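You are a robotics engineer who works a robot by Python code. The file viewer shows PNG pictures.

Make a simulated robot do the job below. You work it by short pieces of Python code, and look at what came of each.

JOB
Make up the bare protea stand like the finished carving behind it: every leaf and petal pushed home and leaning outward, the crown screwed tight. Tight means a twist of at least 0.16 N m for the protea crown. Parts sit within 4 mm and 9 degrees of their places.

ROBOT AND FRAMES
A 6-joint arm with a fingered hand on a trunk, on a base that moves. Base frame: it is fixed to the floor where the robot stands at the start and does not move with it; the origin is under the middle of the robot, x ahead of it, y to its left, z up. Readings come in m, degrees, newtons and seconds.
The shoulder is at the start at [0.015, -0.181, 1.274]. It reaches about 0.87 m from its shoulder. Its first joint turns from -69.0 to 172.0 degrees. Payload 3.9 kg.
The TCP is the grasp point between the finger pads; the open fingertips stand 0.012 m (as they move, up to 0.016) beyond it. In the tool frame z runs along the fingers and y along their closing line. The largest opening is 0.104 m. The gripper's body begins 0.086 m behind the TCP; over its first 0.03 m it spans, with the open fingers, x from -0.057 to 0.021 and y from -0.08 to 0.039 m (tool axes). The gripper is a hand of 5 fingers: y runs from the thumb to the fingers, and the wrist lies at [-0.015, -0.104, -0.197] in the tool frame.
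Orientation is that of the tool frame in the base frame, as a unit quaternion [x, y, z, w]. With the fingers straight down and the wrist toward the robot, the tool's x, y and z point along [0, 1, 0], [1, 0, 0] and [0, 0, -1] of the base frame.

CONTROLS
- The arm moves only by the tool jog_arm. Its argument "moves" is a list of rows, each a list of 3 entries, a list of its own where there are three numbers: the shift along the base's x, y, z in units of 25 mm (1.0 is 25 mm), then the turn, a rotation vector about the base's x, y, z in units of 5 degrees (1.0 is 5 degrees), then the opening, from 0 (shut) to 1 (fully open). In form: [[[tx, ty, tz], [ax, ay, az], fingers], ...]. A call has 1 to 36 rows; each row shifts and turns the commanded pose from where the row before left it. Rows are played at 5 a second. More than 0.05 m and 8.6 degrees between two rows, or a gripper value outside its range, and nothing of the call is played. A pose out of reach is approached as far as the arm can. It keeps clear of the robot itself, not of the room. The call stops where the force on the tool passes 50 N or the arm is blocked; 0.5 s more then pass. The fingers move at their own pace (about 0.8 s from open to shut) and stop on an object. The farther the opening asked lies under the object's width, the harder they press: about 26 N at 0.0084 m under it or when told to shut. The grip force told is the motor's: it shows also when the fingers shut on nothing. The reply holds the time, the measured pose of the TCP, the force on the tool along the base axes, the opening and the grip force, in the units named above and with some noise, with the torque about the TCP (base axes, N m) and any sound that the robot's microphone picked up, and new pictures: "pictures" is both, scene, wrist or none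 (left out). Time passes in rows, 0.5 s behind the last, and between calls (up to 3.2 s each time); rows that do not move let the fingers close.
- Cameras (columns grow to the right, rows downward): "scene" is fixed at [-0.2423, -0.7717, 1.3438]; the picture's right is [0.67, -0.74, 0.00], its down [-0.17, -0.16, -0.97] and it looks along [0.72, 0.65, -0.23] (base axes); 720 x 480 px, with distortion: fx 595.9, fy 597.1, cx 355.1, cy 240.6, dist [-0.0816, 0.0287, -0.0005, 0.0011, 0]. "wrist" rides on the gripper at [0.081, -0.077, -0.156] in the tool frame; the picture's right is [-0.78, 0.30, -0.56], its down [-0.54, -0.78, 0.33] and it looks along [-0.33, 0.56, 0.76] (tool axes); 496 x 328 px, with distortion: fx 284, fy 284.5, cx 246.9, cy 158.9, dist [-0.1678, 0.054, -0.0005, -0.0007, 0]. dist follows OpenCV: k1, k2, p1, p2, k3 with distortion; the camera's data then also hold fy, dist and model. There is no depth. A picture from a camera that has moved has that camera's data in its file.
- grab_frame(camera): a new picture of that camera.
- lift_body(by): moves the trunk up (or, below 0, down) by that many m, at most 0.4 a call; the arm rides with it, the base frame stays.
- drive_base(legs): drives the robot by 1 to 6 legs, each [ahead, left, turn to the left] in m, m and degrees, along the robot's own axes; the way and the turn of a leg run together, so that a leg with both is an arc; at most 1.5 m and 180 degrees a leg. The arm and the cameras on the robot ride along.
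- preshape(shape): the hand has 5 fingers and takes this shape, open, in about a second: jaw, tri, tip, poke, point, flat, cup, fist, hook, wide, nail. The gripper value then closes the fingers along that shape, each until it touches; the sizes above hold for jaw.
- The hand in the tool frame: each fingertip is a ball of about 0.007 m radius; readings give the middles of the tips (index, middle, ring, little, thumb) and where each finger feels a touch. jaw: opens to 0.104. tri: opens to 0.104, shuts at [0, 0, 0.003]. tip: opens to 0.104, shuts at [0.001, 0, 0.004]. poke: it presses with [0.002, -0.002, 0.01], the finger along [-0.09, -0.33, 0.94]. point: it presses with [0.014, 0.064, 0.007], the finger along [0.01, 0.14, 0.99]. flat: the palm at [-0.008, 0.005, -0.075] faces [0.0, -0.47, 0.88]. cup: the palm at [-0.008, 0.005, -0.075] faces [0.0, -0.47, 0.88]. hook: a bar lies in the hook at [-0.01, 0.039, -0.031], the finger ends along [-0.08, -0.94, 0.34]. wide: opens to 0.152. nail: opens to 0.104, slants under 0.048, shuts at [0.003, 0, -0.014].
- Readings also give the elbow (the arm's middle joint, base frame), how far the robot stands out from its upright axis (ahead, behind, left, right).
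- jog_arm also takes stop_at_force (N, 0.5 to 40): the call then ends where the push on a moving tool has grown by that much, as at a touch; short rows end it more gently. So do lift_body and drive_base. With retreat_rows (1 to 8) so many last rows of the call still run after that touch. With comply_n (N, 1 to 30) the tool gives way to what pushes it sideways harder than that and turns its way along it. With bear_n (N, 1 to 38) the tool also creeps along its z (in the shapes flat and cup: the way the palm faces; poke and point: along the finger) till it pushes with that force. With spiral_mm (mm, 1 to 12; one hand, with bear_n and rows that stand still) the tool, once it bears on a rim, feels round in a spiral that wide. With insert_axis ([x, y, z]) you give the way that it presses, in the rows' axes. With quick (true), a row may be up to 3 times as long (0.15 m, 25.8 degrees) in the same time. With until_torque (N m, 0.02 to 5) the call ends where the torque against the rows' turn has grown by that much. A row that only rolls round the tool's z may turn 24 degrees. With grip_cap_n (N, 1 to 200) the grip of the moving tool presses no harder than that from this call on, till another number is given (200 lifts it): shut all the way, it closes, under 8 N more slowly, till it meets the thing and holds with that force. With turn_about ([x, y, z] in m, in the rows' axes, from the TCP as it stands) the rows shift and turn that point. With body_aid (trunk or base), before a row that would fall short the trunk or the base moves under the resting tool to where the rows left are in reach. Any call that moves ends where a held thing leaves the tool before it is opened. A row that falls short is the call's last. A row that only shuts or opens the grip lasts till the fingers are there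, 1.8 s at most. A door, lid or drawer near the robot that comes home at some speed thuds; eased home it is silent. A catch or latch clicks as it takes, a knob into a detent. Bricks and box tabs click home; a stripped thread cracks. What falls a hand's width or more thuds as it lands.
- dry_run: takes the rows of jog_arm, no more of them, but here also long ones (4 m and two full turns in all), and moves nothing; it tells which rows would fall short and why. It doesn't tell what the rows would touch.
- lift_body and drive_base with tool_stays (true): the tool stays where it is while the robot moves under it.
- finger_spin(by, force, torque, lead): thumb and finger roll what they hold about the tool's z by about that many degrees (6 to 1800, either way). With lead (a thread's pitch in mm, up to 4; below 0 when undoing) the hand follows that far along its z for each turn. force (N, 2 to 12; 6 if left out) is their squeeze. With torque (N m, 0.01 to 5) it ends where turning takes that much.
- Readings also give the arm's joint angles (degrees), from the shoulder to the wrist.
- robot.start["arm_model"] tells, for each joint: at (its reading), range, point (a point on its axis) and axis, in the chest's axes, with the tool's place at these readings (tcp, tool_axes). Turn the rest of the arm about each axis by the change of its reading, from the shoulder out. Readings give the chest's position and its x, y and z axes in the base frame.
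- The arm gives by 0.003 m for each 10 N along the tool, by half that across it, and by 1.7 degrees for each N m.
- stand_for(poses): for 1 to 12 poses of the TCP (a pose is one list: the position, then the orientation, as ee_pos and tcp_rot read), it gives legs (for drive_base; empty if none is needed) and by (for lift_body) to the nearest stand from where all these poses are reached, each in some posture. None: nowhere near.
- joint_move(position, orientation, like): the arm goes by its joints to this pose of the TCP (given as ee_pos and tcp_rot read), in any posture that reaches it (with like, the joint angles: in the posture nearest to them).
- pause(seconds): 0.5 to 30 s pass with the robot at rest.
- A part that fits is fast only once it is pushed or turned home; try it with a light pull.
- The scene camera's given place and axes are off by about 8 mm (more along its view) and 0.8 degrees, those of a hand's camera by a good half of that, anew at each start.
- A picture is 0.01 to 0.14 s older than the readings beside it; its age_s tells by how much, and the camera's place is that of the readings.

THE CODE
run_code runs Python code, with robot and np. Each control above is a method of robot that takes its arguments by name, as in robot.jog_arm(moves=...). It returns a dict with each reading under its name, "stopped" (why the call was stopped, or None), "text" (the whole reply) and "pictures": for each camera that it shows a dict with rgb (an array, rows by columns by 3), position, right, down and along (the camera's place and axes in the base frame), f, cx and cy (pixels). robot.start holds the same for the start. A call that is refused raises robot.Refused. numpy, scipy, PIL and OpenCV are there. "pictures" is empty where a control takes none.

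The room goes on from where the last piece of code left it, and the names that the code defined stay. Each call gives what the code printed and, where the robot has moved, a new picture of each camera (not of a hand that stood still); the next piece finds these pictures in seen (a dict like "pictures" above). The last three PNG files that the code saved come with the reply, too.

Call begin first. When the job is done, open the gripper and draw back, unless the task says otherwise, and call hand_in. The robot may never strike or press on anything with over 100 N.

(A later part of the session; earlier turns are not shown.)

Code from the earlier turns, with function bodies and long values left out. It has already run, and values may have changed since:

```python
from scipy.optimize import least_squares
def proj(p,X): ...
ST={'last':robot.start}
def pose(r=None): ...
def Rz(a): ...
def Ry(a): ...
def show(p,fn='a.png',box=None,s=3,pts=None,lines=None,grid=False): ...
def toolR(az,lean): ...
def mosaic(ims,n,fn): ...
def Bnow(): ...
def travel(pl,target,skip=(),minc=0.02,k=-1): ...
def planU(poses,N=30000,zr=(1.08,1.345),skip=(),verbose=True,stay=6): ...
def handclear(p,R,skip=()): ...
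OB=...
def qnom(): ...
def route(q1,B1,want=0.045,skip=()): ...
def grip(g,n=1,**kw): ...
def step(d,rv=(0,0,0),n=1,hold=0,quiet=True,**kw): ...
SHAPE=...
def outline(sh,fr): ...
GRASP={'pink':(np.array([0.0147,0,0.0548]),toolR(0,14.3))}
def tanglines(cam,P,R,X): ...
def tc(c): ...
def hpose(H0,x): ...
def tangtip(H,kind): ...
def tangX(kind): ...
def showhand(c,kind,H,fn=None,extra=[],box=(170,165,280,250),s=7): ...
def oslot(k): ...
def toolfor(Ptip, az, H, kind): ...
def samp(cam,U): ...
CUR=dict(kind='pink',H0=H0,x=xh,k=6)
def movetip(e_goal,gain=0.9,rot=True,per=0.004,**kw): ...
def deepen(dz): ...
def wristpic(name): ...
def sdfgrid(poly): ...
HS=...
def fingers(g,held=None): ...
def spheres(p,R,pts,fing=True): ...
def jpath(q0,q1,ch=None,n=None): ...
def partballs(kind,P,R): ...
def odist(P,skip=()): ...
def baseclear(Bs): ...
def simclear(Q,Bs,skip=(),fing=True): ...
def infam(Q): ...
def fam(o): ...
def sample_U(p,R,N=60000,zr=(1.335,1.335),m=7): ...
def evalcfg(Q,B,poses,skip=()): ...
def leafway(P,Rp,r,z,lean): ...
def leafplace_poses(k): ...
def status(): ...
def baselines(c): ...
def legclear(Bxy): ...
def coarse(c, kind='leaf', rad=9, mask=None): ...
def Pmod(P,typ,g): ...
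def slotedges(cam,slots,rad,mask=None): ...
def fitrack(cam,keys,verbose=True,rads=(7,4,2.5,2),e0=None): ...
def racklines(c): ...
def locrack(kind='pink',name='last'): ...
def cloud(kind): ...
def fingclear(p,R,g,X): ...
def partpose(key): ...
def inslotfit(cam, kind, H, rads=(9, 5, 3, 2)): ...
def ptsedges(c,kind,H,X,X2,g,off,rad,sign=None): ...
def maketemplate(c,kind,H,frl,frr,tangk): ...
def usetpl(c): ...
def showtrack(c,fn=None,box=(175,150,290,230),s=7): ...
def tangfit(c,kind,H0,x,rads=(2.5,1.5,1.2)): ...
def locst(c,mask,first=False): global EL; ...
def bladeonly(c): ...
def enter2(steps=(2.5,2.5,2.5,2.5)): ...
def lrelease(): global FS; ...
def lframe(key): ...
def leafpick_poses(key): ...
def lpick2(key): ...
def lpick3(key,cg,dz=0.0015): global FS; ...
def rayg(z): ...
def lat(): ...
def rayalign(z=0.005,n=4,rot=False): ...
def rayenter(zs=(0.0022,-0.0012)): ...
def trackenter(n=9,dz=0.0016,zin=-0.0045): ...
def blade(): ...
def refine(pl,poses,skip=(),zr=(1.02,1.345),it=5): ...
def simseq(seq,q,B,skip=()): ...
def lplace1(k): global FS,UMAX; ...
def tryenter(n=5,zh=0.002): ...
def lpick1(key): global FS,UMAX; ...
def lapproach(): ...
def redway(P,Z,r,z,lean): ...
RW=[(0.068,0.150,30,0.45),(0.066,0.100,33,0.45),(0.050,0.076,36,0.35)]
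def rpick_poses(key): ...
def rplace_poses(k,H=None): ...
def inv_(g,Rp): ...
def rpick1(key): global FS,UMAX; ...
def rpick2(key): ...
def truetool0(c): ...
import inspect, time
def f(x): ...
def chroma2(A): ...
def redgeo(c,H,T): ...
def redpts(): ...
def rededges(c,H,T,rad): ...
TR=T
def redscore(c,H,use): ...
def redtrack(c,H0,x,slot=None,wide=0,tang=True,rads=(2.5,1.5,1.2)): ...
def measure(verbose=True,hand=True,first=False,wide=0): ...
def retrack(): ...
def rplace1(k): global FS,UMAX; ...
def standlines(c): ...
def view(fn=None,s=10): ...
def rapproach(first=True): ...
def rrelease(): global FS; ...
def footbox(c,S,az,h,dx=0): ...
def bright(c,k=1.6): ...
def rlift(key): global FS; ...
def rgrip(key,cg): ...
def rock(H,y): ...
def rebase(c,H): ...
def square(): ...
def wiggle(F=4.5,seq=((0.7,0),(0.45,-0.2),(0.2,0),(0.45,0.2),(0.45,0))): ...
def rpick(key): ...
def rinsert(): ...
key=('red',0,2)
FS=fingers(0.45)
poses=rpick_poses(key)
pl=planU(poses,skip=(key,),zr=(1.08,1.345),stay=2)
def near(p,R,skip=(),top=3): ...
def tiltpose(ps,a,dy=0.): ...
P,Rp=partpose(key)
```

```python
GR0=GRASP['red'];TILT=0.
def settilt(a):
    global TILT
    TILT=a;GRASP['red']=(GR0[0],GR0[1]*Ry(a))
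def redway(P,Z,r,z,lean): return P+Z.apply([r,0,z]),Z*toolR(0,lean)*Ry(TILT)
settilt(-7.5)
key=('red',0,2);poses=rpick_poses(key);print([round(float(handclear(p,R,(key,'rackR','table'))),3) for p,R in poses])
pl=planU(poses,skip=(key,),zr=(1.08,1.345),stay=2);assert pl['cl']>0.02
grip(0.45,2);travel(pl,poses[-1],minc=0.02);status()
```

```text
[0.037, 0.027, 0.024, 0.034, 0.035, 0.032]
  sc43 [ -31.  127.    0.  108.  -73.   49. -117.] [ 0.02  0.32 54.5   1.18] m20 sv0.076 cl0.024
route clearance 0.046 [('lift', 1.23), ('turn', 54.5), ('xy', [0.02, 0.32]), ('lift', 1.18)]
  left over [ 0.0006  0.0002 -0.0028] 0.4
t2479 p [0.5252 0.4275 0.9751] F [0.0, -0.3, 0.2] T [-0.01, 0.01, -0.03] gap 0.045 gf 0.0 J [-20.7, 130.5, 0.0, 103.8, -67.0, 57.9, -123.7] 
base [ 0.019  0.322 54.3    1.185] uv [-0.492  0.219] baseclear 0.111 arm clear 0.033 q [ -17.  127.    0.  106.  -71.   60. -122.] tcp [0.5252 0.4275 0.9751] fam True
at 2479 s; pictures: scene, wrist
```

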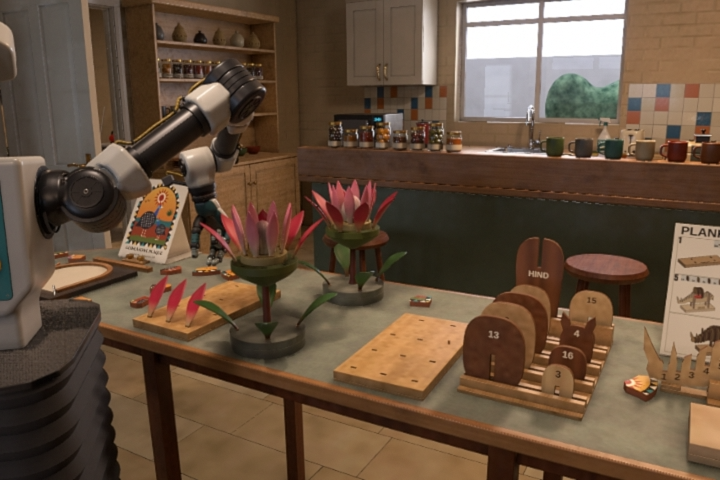

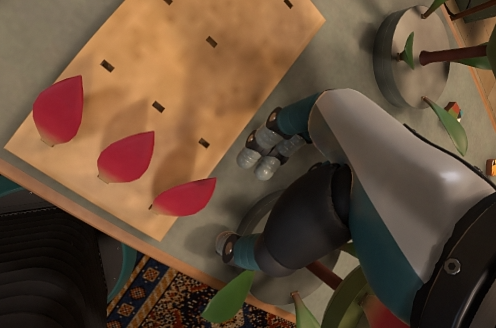

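```python
cg=rpick2(key);status();print(ST['last'].get('touch'))
```

```text
rack fit [72, 78, 81] 49 [-1.2 -1.1  1.2] [-0.1  -0.22 -0.23] med 0.30
rack fit [78, 77, 77] 48 [-2.2 -0.3  1.3] [-0.04 -0.36 -0.14] med 0.36
rack fit [74, 78, 75] 38 [-1.6 -0.1  1.5] [-0.05 -0.39 -0.14] med 0.38
rack fit [65, 76, 53] 26 [-0.2 -0.7  2.1] [-0.03 -0.48 -0.06] med 0.40
   err mm [-0.1 -0.6 -0.7] deg [-0.3  0.2 -0. ]
[-0.2, -0.13, 0.13] None
base [ 0.019  0.322 54.3    1.185] uv [-0.492  0.219] baseclear 0.111 arm clear 0.014 q [ -32.  128.    0.  107.  -71.   47. -119.] tcp [0.4903 0.42   0.8844] fam True
None
at 2487 s; pictures: scene, wrist, a.png
```

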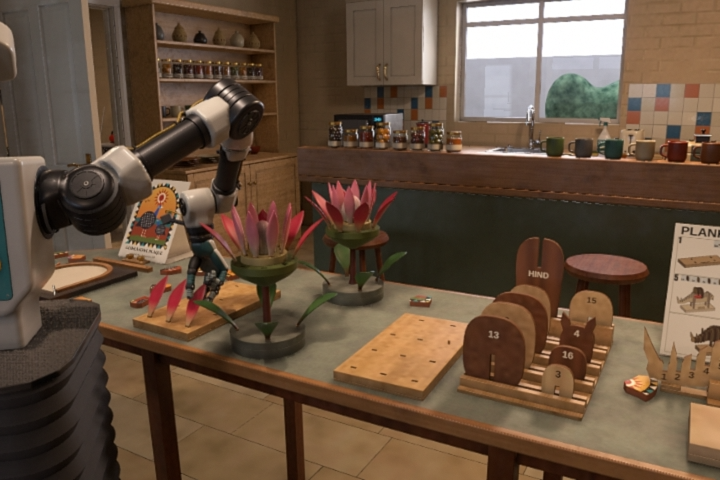

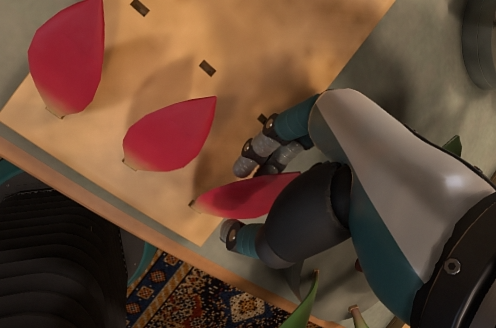

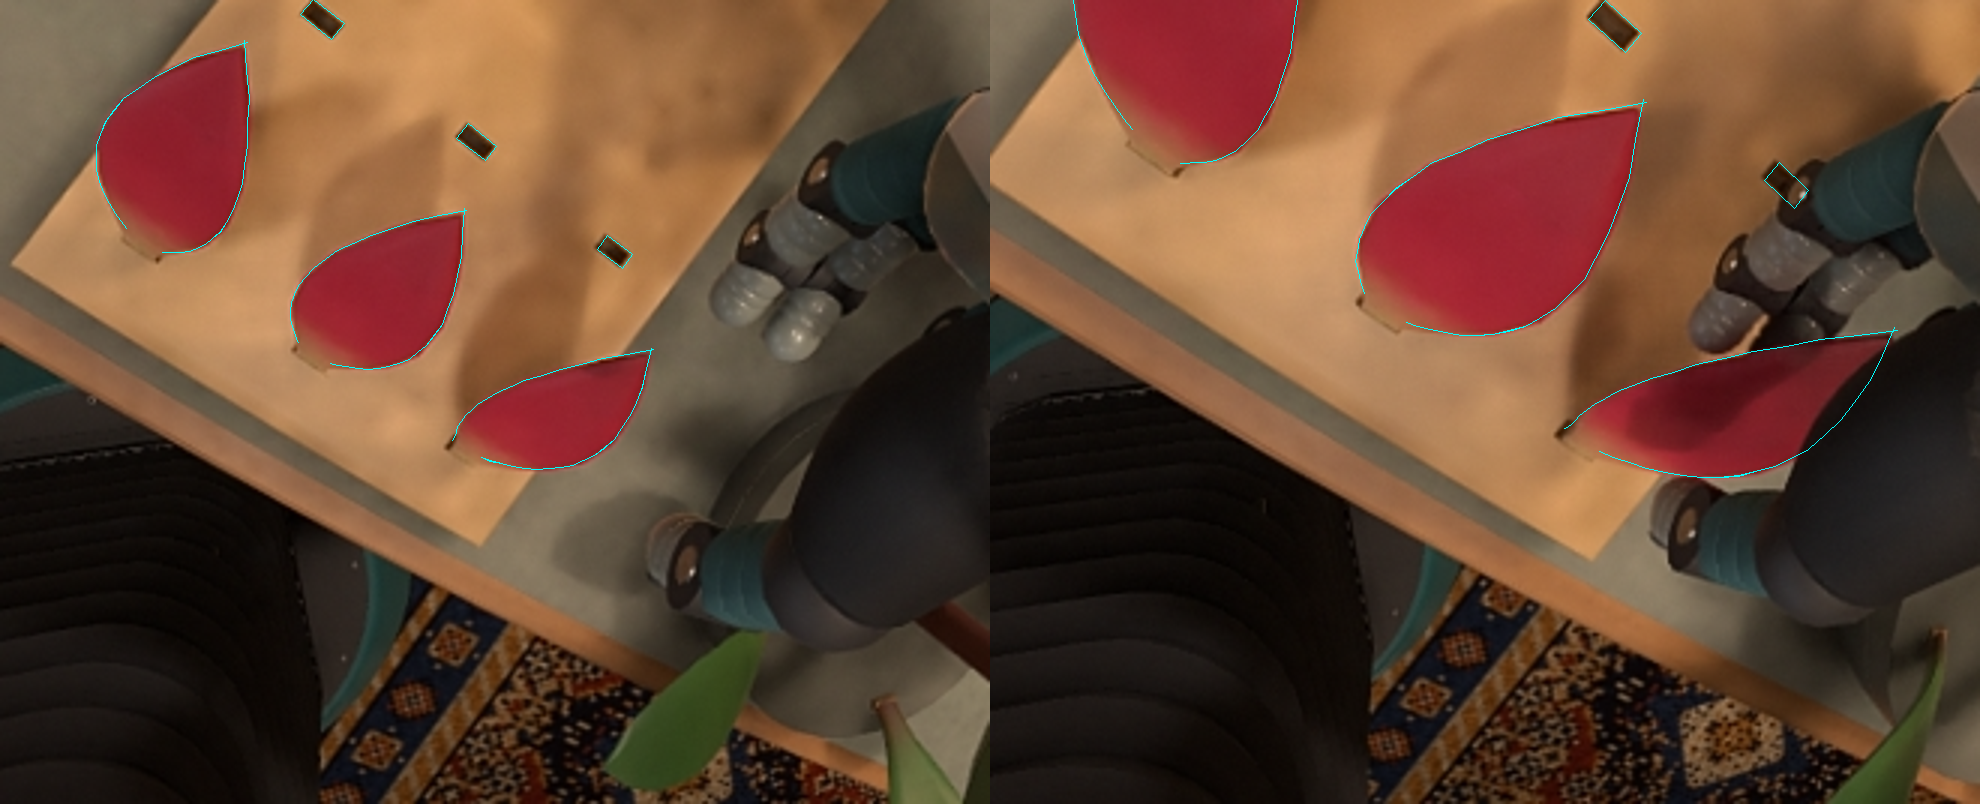

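```python
print(near(*pose(),(key,'rackR','table')))
i0=rgrip(key,cg);i1=rlift(key);H=hpose(CUR['H0'],CUR['x']);mosaic([i0,i1],2,'b.png');print((tangtip(H,'red')*1000).round(1))
mosaic([show(CUR['c'],None,(178,185,228,225),18,lines=L,pts=P_) for L,P_ in(([],None),(tanglines(tc(CUR['c']),*H,tangX('red')),CUR['E']))],2,'a.png');status()
```

```text
[(0.035, ('red', 0, 1), 15, array([0.51 , 0.433, 0.862])), (0.038, ('pr', 1), 0, array([0.522, 0.43 , 1.052])), (0.066, ('pl', 0), 3, array([0.56 , 0.408, 0.934]))]
 before [-1.9 -2.3  0.9  0.5 -0.7  0.4] 0.94 nominal tip [ 9.1 15.1 80. ]
 gap 0.0001 F [-0.17, 0.37, -0.48] [[0.0087, 0.0023, 0.0047], [-0.0088, 0.0024, 0.0033], None, None, [0.0003, -0.0041, 0.0029]]
  rocked [15.1  1.5 -1.5] [ 1.  -1.8 -0.7 -0.  -0.1  0. ] 0.76
  retrack [ 0.7  0.8 -4.2  0.4  0.4 -0. ] 0.76 [ 5 12  3  8  1  0  6]
[ 8.9 16.1 80. ]
base [ 0.019  0.322 54.3    1.185] uv [-0.492  0.219] baseclear 0.111 arm clear 0.023 q [ -10.  125.    0.  109.  -65.   69. -124.] tcp [0.4901 0.4203 1.014 ] fam True
at 2497 s; pictures: scene, wrist, b.png, a.png
```

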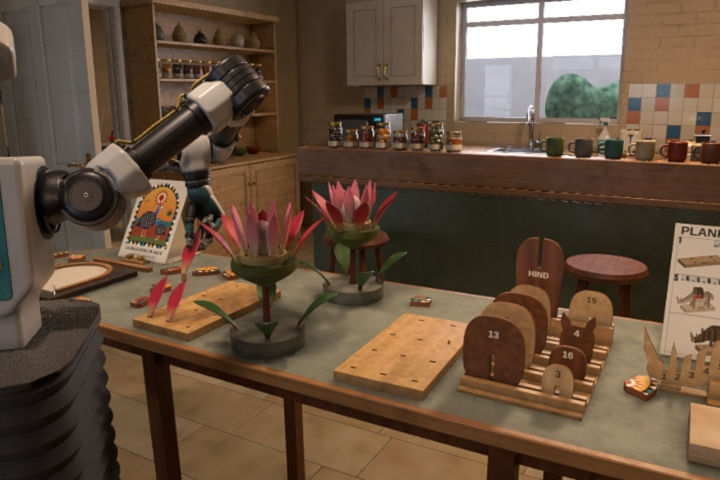

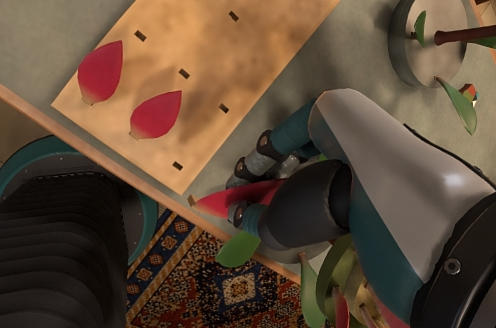

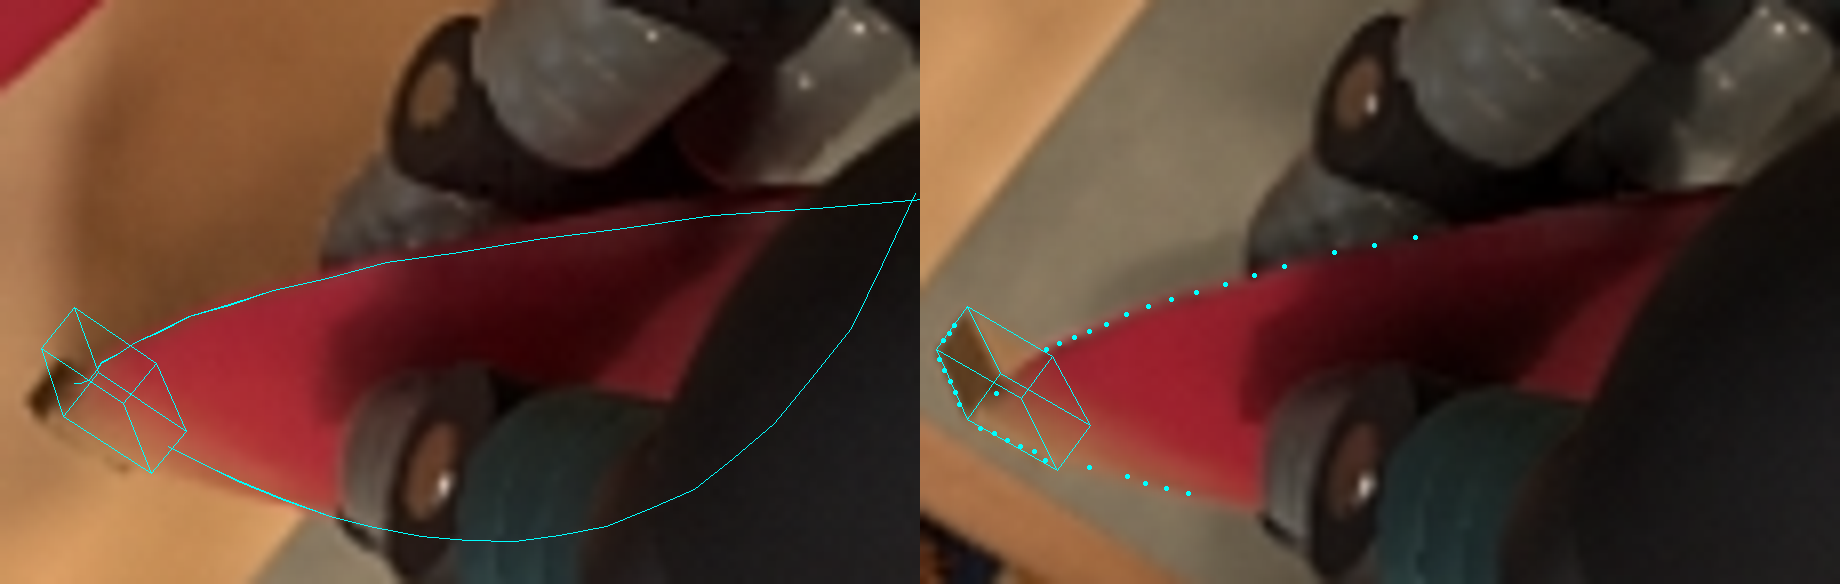

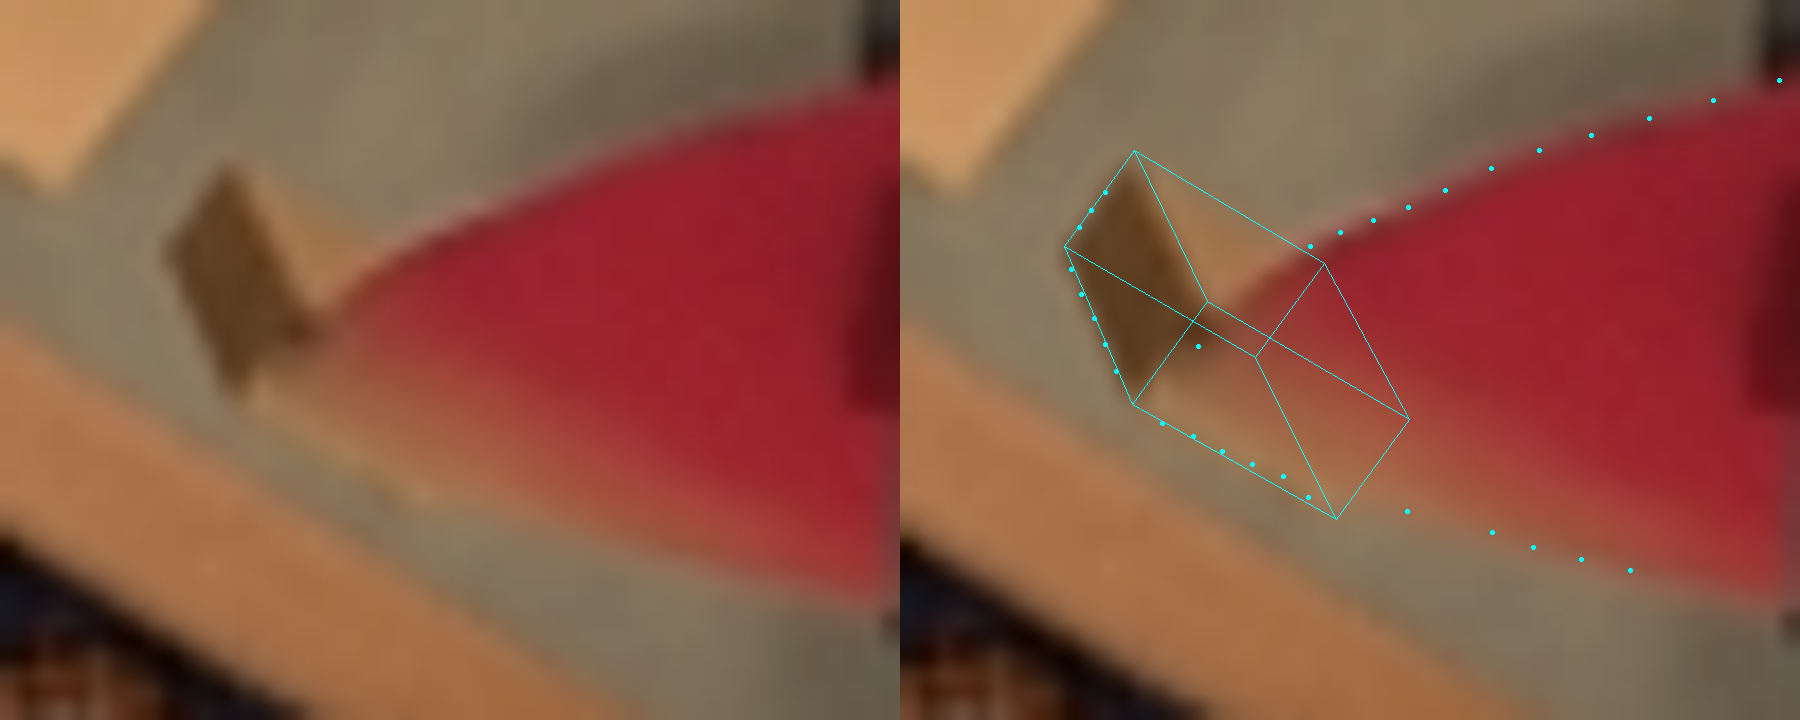

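```python
TR0={k:v.copy() for k,v in TR.items()};c=CUR['c'];H0=CUR['H0'];TX=tangX('red')
obs={6:(190.2,193.2),5:(186.5,198.7),1:(190.4,206.8),0:(201.2,212.8),2:(194.4,201.8)}
def f(x):
    H=hpose(H0,x);U=proj(tc(c),H[0]+H[1].apply(TX));return np.r_[np.concatenate([(U[i]-obs[i])/0.4 for i in obs]),x/np.array([3,3,1.2,.6,.5,.5])]
s=least_squares(f,np.zeros(6));print(s.x.round(2),s.fun.round(1));H=hpose(H0,s.x);print(tangtip(H,'red')*1000)
E,N,off,ok=rededges(c,H,TR,3.)
for gg in np.unique(TR['g']): print(gg,off[TR['g']==gg].round(1),TR['off'][TR['g']==gg].round(1),ok[TR['g']==gg]*1)
mosaic([show(c,None,(178,185,228,225),18,lines=tanglines(tc(c),*H,TX),pts=E[ok]),showhand(c,'red',H,box=(178,155,305,228),s=8)],2,'a.png')
```

```text
[ 1.13  1.49 -2.01  0.13  0.23  0.04] [ 0.9 -0.3 -0.  -1.  -0.8  0.3 -0.2  2.5  0.1 -1.2  0.4  0.5 -1.7  0.2  0.5  0.1]
[ 8.9015 15.6891 80.1125]
0 [ 1.4  0.6  0.5  0.4  0.  -0.4] [2.2 2.  1.5 1.2 0.9 0.7] [1 1 1 1 1 1]
1 [-0.4 -0.2 -0.2 -0.4 -0.4 -0.   0.  -0.1 -0.1  0.2  0.5  0.6] [-0.1  0.1 -0.   0.  -0.1  0.6  0.8  0.6  0.4  0.5  0.7  0.8] [1 1 1 1 1 1 1 1 1 1 1 1]
2 [ 1.2  1.   1.3 -1.5 -1.4 -1.8 -2. ] [1.2 1.4 1.5 1.4 1.2 1.  0.9] [1 1 1 0 0 0 0]
3 [-0.1 -0.1 -0.1  0.2 -0.  -0.  -0.2 -0.2 -0.2] [0. 0. 0. 0. 0. 0. 0. 0. 0.] [1 1 1 1 1 1 1 1 1]
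4 [-2.3 -1.4 -2.2 -4. ] [-0.9 -0.8 -1.3 -1.4] [1 1 1 0]
5 [-0.6 -0.5] [2.3 2.4] [0 0]
6 [-0.2 -0.2 -0.6 -0.9 -0.9 -0.9] [-0.2 -0.2 -0.2 -0.2 -0.2 -0.2] [1 1 1 1 1 1]
at 2497 s; pictures: none, as the robot has not moved
```

```python
T={k:v.copy() for k,v in TR0.items()};keep=~(np.isin(T['g'],(4,5))|((T['g']==2)&(np.cumsum(T['g']==2)>3)));T={k:v[keep] for k,v in T.items()}
add=[(6,7,u) for u in(.15,.27,.39,.5,.6)]
Xa=np.array([TX[a]+(TX[b]-TX[a])*u for a,b,u in add]);X2a=np.array([TX[a]+(TX[b]-TX[a])*(u+.05) for a,b,u in add])
Ta=dict(X=Xa,X2=X2a,g=np.full(len(add),3),sign=np.ones(len(add)),off=np.zeros(len(add)));U,N=redgeo(c,H,Ta);Ta['sign']=np.sign(((U-[194,203])*N).sum(1));U,N=redgeo(c,H,Ta);Ta['col']=chroma2(samp(c,(U-1.4*N)[:,None]))[:,0];print(Ta['col'].round(2))
T={k:np.concatenate([T[k],Ta[k]]) for k in T};x=s.x.copy();tg=np.isin(T['g'],(3,6))
for rad in(2,1.2):
    E,N,off,ok=rededges(c,hpose(H0,x),T,rad);k_=ok&tg
    def f(x):
        U,_=redgeo(c,hpose(H0,x),T);return np.r_[((((U-E)*N).sum(1)+T['off'])/0.25)[k_],x/np.array([3,3,2,.6,.5,.5])]
    s2=least_squares(f,x,loss='soft_l1');x=s2.x
print(x.round(2),s2.fun.round(1));H=hpose(H0,x);E,N,off,ok=rededges(c,H,T,2.);T['off']=np.where(tg|~ok,T['off'],off);print(T['off'].round(1))
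TR=T;CUR['H0']=H;CUR['x']=np.zeros(6);x,q=redtrack(c,H,np.zeros(6));print(x.round(1),q,CUR['ng'])
show(c,'a.png',(178,175,260,225),20,lines=tanglines(tc(c),*H,TX),pts=CUR['E'])
```

```text
[[ 0.39 -0.4   2.76]
 [ 0.36 -0.36  2.86]
 [ 0.37 -0.38  2.87]
 [ 0.39 -0.4   2.86]
 [ 0.41 -0.4   2.86]]
[ 1.4   0.86 -4.57  0.19  1.03 -0.03] [-0.2  0.   0.2 -0.1  0.4  0.1 -0.1  0.4 -0.9 -0.2 -0.1  0.7  1.   0.4  1.5  0.2  1.1  0.9  0.4  0.5  0.3 -2.3  0.3  2.1 -0.1]
[ 0.2  0.3  0.3  0.1 -0.   0.3  0.3  0.1  0.   0.1  0.4  0.4  0.7  0.4  0.5  2.   1.5  1.1  1.2  0.8  0.6  0.   0.   0.   0.   0.   0.   0.   0.   0.  -0.2
 -0.2 -0.2 -0.2 -0.2 -0.2  0.   0.   0.   0.   0. ]
[ 0.   0.  -0.2 -0.   0.1  0. ] 0.975609756097561 [ 6 12  3 13  0  0  6]
at 2497 s; pictures: a.png
```

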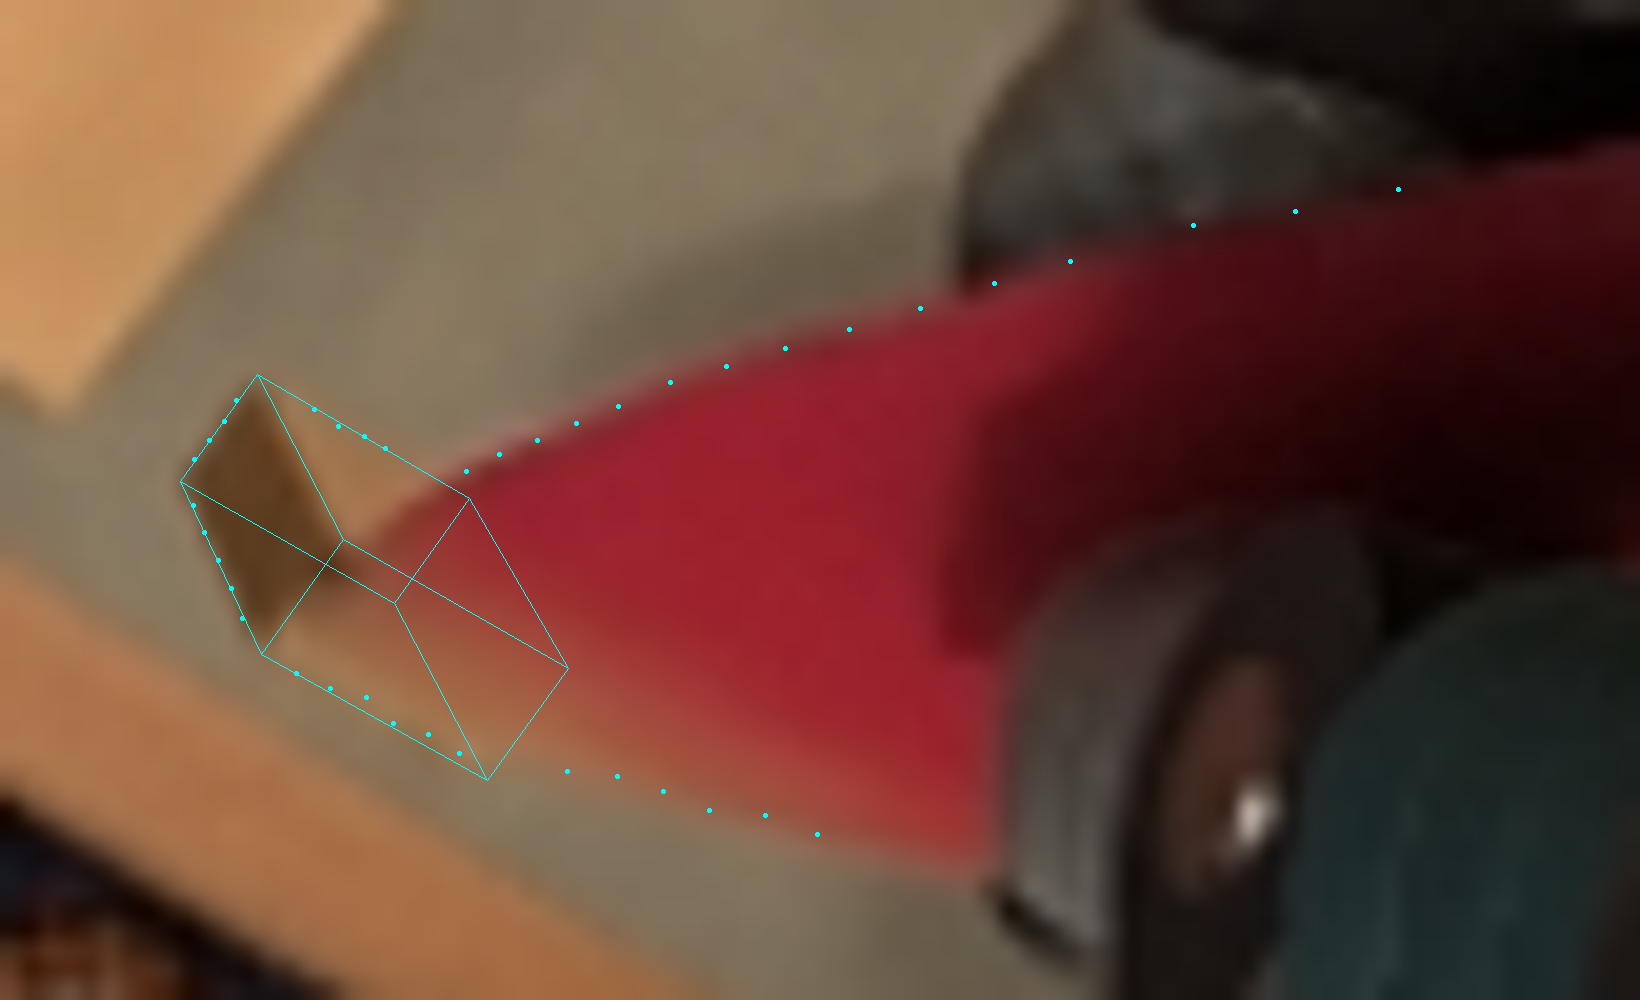

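```python
pl=rplace1(3);rapproach();print(CUR['x'].round(1))
```

```text
sc44 [ -2. 115.   0.  93. -59.  78.  28.] [-0.15  0.34 33.79  1.18] m22 sv0.072 cl0.023
route clearance 0.012 [('lift', 1.34), ('xy', [-0.15, 0.34]), ('turn', 33.79), ('lift', 1.18)]
Traceback (most recent call last):
  File "code234", line 1, in <module>
    pl=rplace1(3);rapproach();print(CUR['x'].round(1))
  File "code199", line 5, in rplace1
    travel(pl,poses[-1],minc=0.018);status();return pl
    ~~~~~~^^^^^^^^^^^^^^^^^^^^^^^^^
  File "code29", line 76, in travel
    assert m>=minc,'route too tight'
           ^^^^^^^
AssertionError: route too tight
at 2497 s; pictures: none, as the robot has not moved
```

```python
p,R=pose()
for s_ in np.linspace(0,1,5): print(near(p+s_*np.array([-0.01,0.05,0.04]),R,('rackR','table'),2))
r=step([-0.01,0.05,0.04],n=5,stop_at_force=3);print(r['stopped']);status()
pl=rplace1(3);rapproach();print(CUR['x'].round(1))
```

```text
[(0.023, ('pr', 1), 2, array([0.542, 0.426, 1.102])), (0.07, ('red', 0, 1), 22, array([0.457, 0.412, 0.944]))]
[(0.038, ('pr', 1), 2, array([0.539, 0.438, 1.112])), (0.069, ('red', 0, 1), 22, array([0.454, 0.424, 0.954]))]
[(0.049, ('pr', 1), 3, array([0.555, 0.434, 1.084])), (0.071, ('red', 0, 1), 22, array([0.452, 0.437, 0.964]))]
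[(0.059, ('pr', 1), 8, array([0.532, 0.441, 1.072])), (0.076, ('red', 0, 1), 22, array([0.449, 0.449, 0.974]))]
[(0.071, ('pr', 1), 8, array([0.53 , 0.453, 1.082])), (0.083, ('red', 0, 1), 22, array([0.447, 0.462, 0.984]))]
None
base [ 0.019  0.322 54.3    1.185] uv [-0.492  0.219] baseclear 0.111 arm clear 0.075 q [ -14.  141.    0.  105.  -48.   64. -130.] tcp [0.4799 0.4709 1.0542] fam True
  sc44 [-10. 116.   0.  97. -59.  69.  36.] [-0.15  0.27 39.33  1.22] m23 sv0.073 cl0.023
route clearance 0.011 [('lift', 1.28), ('xy', [-0.15, 0.27]), ('turn', 39.33), ('lift', 1.22)]
Traceback (most recent call last):
  File "code235", line 4, in <module>
    pl=rplace1(3);rapproach();print(CUR['x'].round(1))
  File "code199", line 5, in rplace1
    travel(pl,poses[-1],minc=0.018);status();return pl
    ~~~~~~^^^^^^^^^^^^^^^^^^^^^^^^^
  File "code29", line 76, in travel
    assert m>=minc,'route too tight'
           ^^^^^^^
AssertionError: route too tight
at 2501 s; pictures: scene, wrist
```

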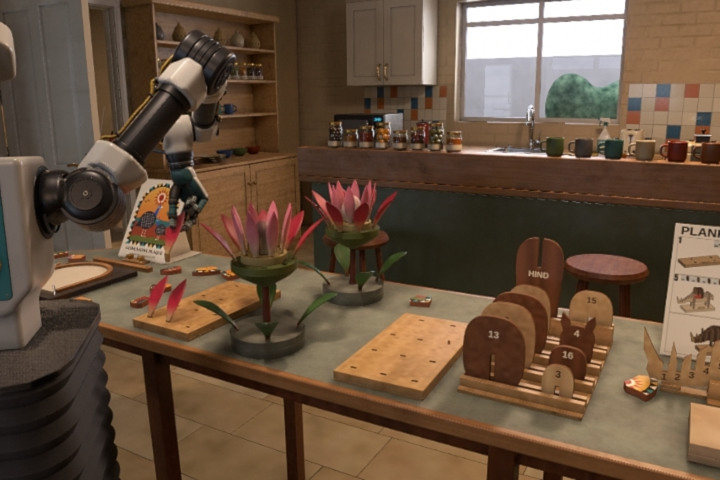

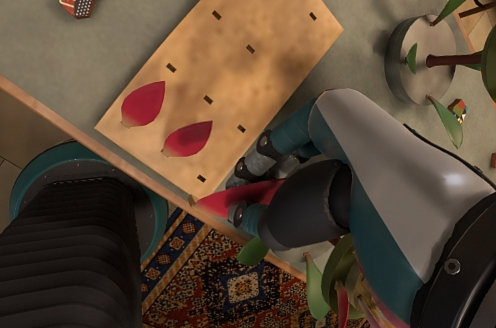

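```python
H=hpose(CUR['H0'],CUR['x']);poses=rplace_poses(3,H);pl=planU(poses,zr=(1.1,1.345),stay=2)
m,seq=route(pl['Q'][-1],pl['B']);print(m)
for (k_,v),a in zip(seq,simseq(seq,qnom(),Bnow(),())): print(k_,np.round(v,2),(a*1000).round(0))
print(near(*poses[-1],('rackR','table'),3))
```

```text
sc44 [ -1. 116.   0. 102. -61.  72.  55.] [-0.12  0.14 52.03  1.19] m20 sv0.070 cl0.023
0.011000000000000001
lift 1.25 [72. 72. 74. 78. 83. 89.]
xy [-0.12  0.14] [89. 78. 70. 64. 62. 64. 58. 49. 42. 38. 36. 38. 45. 56.]
arm [  2.24 126.64   0.   100.84 -48.74  76.72  52.84] [56. 57. 57. 58. 59. 60. 61. 62. 64. 65. 66. 67. 68. 69. 69. 70. 70. 70. 70. 72. 73. 73. 73. 71. 69. 67. 66. 63. 59. 56. 53. 49. 46. 43. 40. 37. 34. 31. 29.
 26. 25. 23. 22. 22. 22. 22. 23. 25. 26. 29. 31. 33. 30. 27. 25. 22. 20. 18. 18. 17. 16. 16. 17.]
turn 52.03 [17. 14. 13.]
lift 1.19 [13. 11. 12. 12. 14. 15.]
[(0.015, 'stand', 20, array([0.445, 0.217, 1.117])), (0.045, ('pr', 2), 22, array([0.458, 0.218, 1.074])), (0.102, ('pr', 1), 22, array([0.458, 0.218, 1.074]))]
at 2501 s; pictures: none, as the robot has not moved
```

```python
def rplace_poses(k,H=None):
    S,az=oslot(k);Z=Rz(az)
    return [toolfor(S+[0,0,-0.017],az,H,'red')]+[redway(S+[0,0,0.002],Z,*w[:3]) for w in RW[::-1]]+[toolfor(S+Z.apply(d),az,H,'red') for d in([0,0,0.03],[0.05,0,0.075])]
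def rapproach(first=True):
    if first: measure(first=True)
    assert CUR['q']>0.5
    r=movetip([0.028,0.002,0.055],stop_at_force=2,per=0.006);assert not r['stopped'];measure()
    r=movetip([0.010,0.002,0.035],stop_at_force=2,per=0.006);assert not r['stopped'];measure();i0=view()
    r=movetip([0.004,0.003,0.015],stop_at_force=2);assert not r['stopped'];measure();i1=view()
    r=movetip(rayg(0.005),rot=False,stop_at_force=2);assert not r['stopped'];measure();mosaic([i0,i1,view()],3,'a.png')
pl=rplace1(3);measure(first=True)
c=CUR['c'];show(bright(c,1.4),'a.png',(70,150,280,328),8,lines=standlines(c)+tanglines(tc(c),*CUR['H'],tangX('red')),pts=np.r_[CUR['E'],c['dbg'][1]])
```

```text
sc44 [ -8. 116.   0.  98. -59.  70.  38.] [-0.14  0.26 40.26  1.21] m23 sv0.072 cl0.023
route clearance 0.031 [('lift', 1.27), ('xy', [-0.14, 0.26]), ('turn', 40.26), ('lift', 1.21)]
  left over [-0.0053 -0.0016  0.0007] 0.3
t2515 p [0.4043 0.21   1.1478] F [0.1, 0.7, 0.0] T [-0.01, -0.01, 0.01] gap 0.0014 gf 9.3 J [2.8, 120.6, 0.0, 101.4, -54.0, 79.5, 42.3] 
base [-0.142  0.262 40.1    1.216] uv [-0.663  0.2  ] baseclear 0.293 arm clear 0.112 q [  9. 116.   0. 103. -58.  84.  45.] tcp [0.4043 0.21   1.1478] fam True
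  coarse [ 1.5 -1.5] 2.12
 tip(r,t,z) [48.1  2.2 73.9] rot [ 1.1  0.1 -0.2] F [ 0.3 -0.2 -0.3] | [-0.  0.] 0.83 [ 6 10  0 13  0  0  5] | stand (57, 58) [ 2.2 -0.7  0.9]
at 2515 s; pictures: scene, wrist, a.png
```

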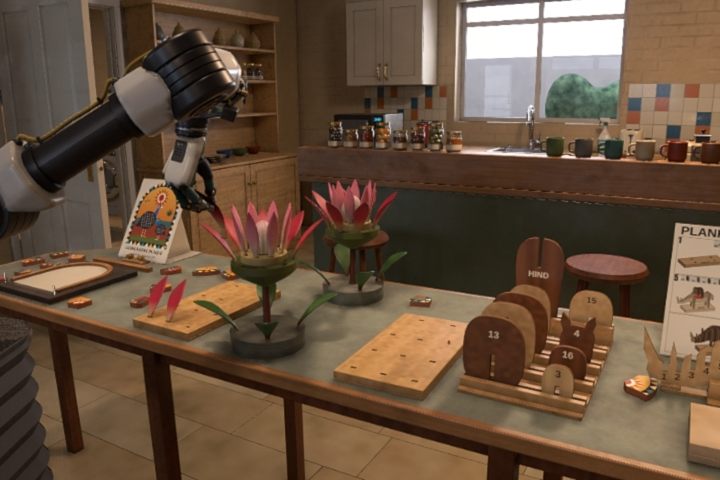

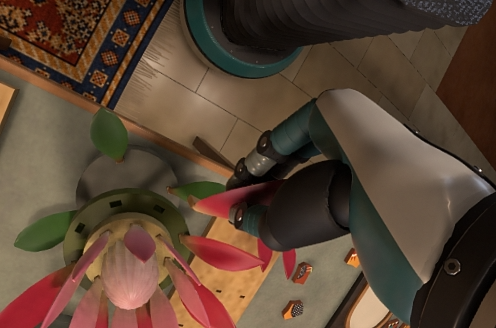

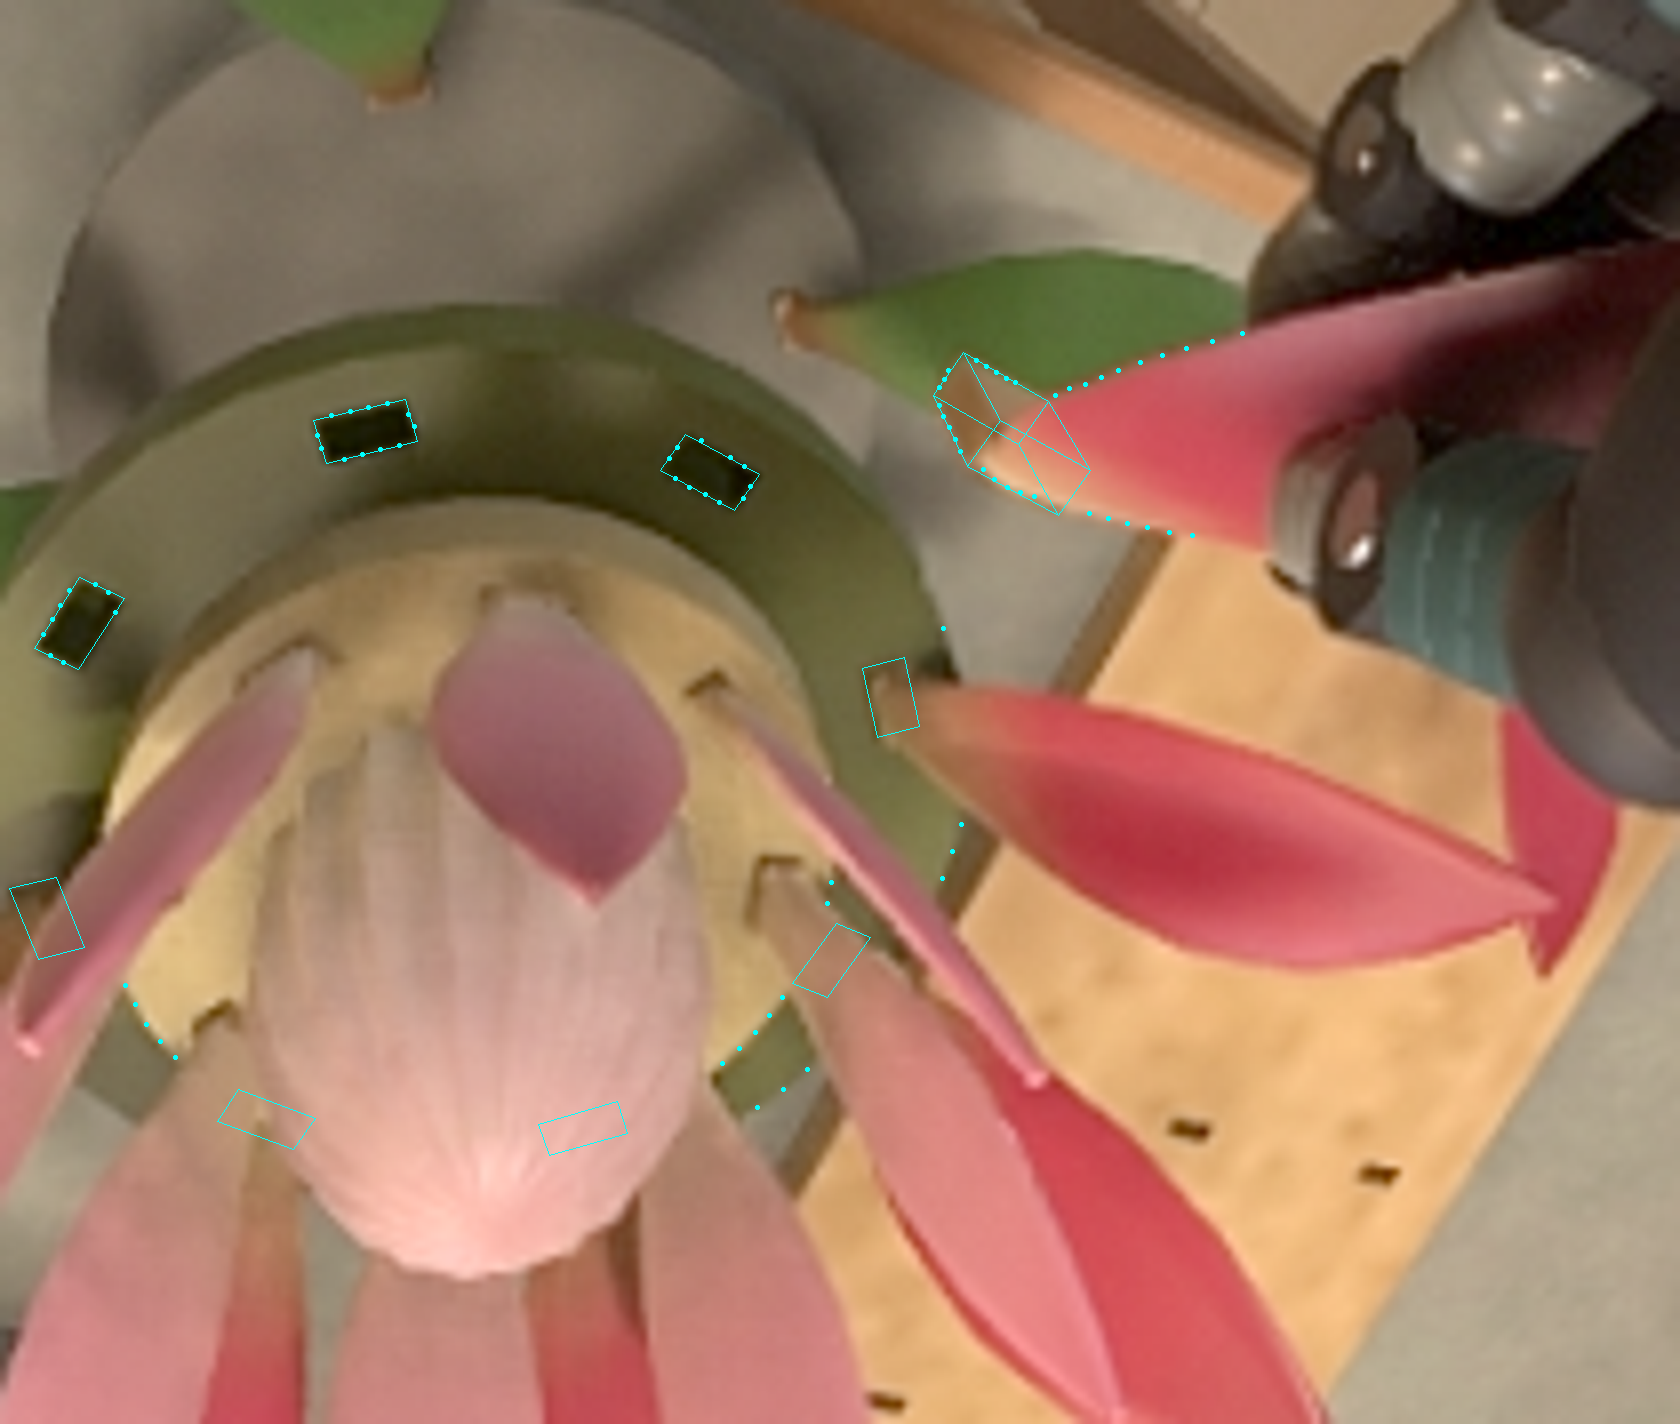

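```python
deepen(0.001);measure();rapproach(False);print(CUR['x'].round(1),rayg(1.))
```

```text
deepen [-0.3  0.4  1. ]
 tip(r,t,z) [47.8  1.8 72.9] rot [ 1.1  0.  -0.2] F [-0.1  0.5 -0.1] | [0. 0.] 0.83 [ 6 10  0 13  0  0  5] | stand (62, 62) [ 2.2 -0.9  1.1]
 tip(r,t,z) [30.   0.3 55.5] rot [-1.   0.2 -0.5] F [-0.1 -0.1 -0.4] | [-0.3 -0.2] 0.73 [ 6 11  0  7  0  0  6] | stand (52, 55) [ 2.6 -0.3  1. ]
 tip(r,t,z) [11.1  2.5 34.9] rot [0.4 0.5 0.5] F [-0.  -0.4  0. ] | [ 0.5 -0.6] 0.76 [ 5 11  0  9  0  0  6] | stand (43, 46) [2.3 1.1 0.5]
 tip(r,t,z) [ 5.1  2.4 14.3] rot [0.1 0.3 0.2] F [-0.1  0.2 -0.2] | [-0.1  0. ] 0.76 [ 6 12  0  8  0  0  5] | stand (34, 38) [ 2.4 -0.7  1.6]
 tip(r,t,z) [1.3 2.8 5.2] rot [-0.1  0.5  0.6] F [ 0.3 -0.   0.2] | [-0.4 -0. ] 0.90 [ 6 12  0 14  0  0  5] | stand (37, 40) [2.6 0.2 0.9]
[ 0.5  0.3  0.1 -0.3 -0.7  0.1] [0.2412 0.4407 1.    ]
at 2524 s; pictures: scene, wrist, a.png
```

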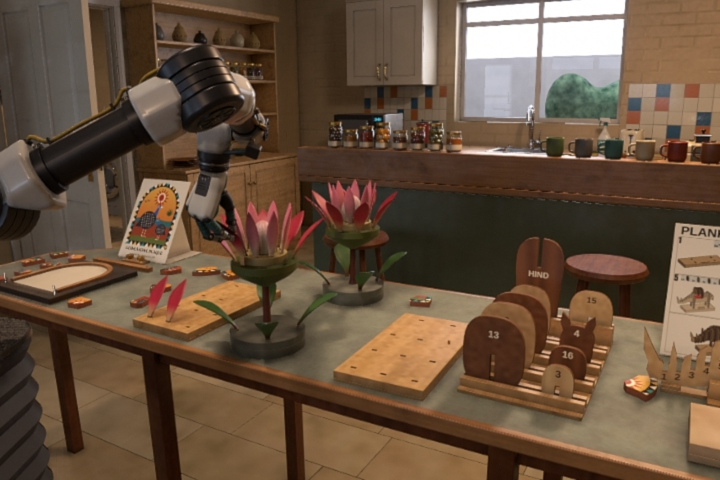

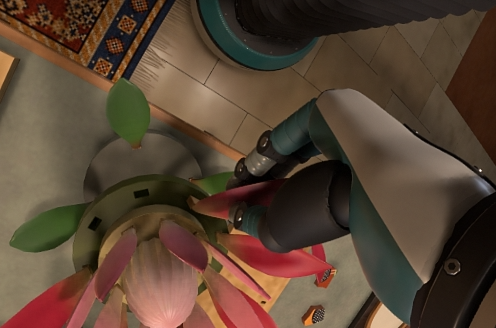

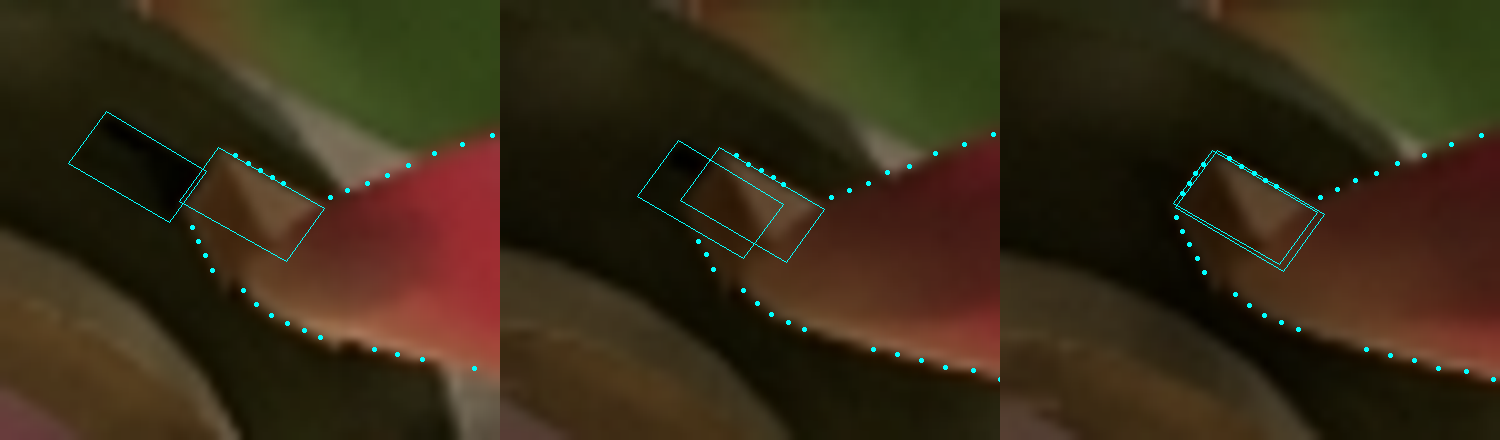

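```python
ok=rinsert();print(ok)
```

```text
tip(r,t,z) [-0.   1.2  2.6] rot [0.2 1.  0.3] F [-0.1 -0.1 -0.2] | [ 0.2 -0.3] 0.71 [ 6 12  0  6  0  0  5] | stand (41, 43) [ 1.3 -0.1  1.3]
 tip(r,t,z) [-0.   0.5 -1.9] rot [0.1 1.7 0.5] F [-0.1 -0.1 -0.1] | [-0.6 -1.7] 0.89 [ 6 12  0  0  0  0  6] | stand (39, 42) [ 2.3 -1.3  0.7]
  try 0 
 tip(r,t,z) [-0.   0.1 -8.4] rot [-0.5  0.8  0.8] F [-0.4 -0.5 -0.6] | [-0.9  1.3] 0.85 [ 6 12  0  0  0  0  5] | stand (34, 37) [2.6 0.9 0.5]
entered True
[[  0.4   0.5   0.2  -0.2   0.3  -0.2  -0.1  -0.1]
 [ -0.4   0.2  -0.4   1.   -0.3   0.5   0.1  -0.5]
 [ -9.9 -11.  -12.7 -13.4 -13.9 -14.3 -14.4 -14.8]
 [ -0.2  -0.3  -0.   -0.1   0.1   1.1   1.4   2. ]
 [ -0.3   0.3   0.4   0.    0.1  -0.4  -0.4  -0.2]
 [  0.2  -0.2  -0.1   0.4   0.3   3.5   3.4   5.4]]
  seat F 5.4 z -14.8
[[ -0.2   0.4 -14.2  -0.4   0.8   1.    2.6  -0.1   4.7]
 [ -0.2   0.3 -14.3  -0.3   1.    1.2   2.1  -0.7   4.6]
 [ -0.2   0.1 -14.2  -0.8   1.2   1.    1.7  -0.4   4. ]
 [ -0.5   0.4 -14.7   0.4   1.5   0.5   2.   -0.2   4.6]
 [ -0.5   0.4 -14.7   0.4   1.5   0.5   2.   -0.2   4.6]]
True
at 2550 s; pictures: scene, wrist, b.png, a.png, c.png
```

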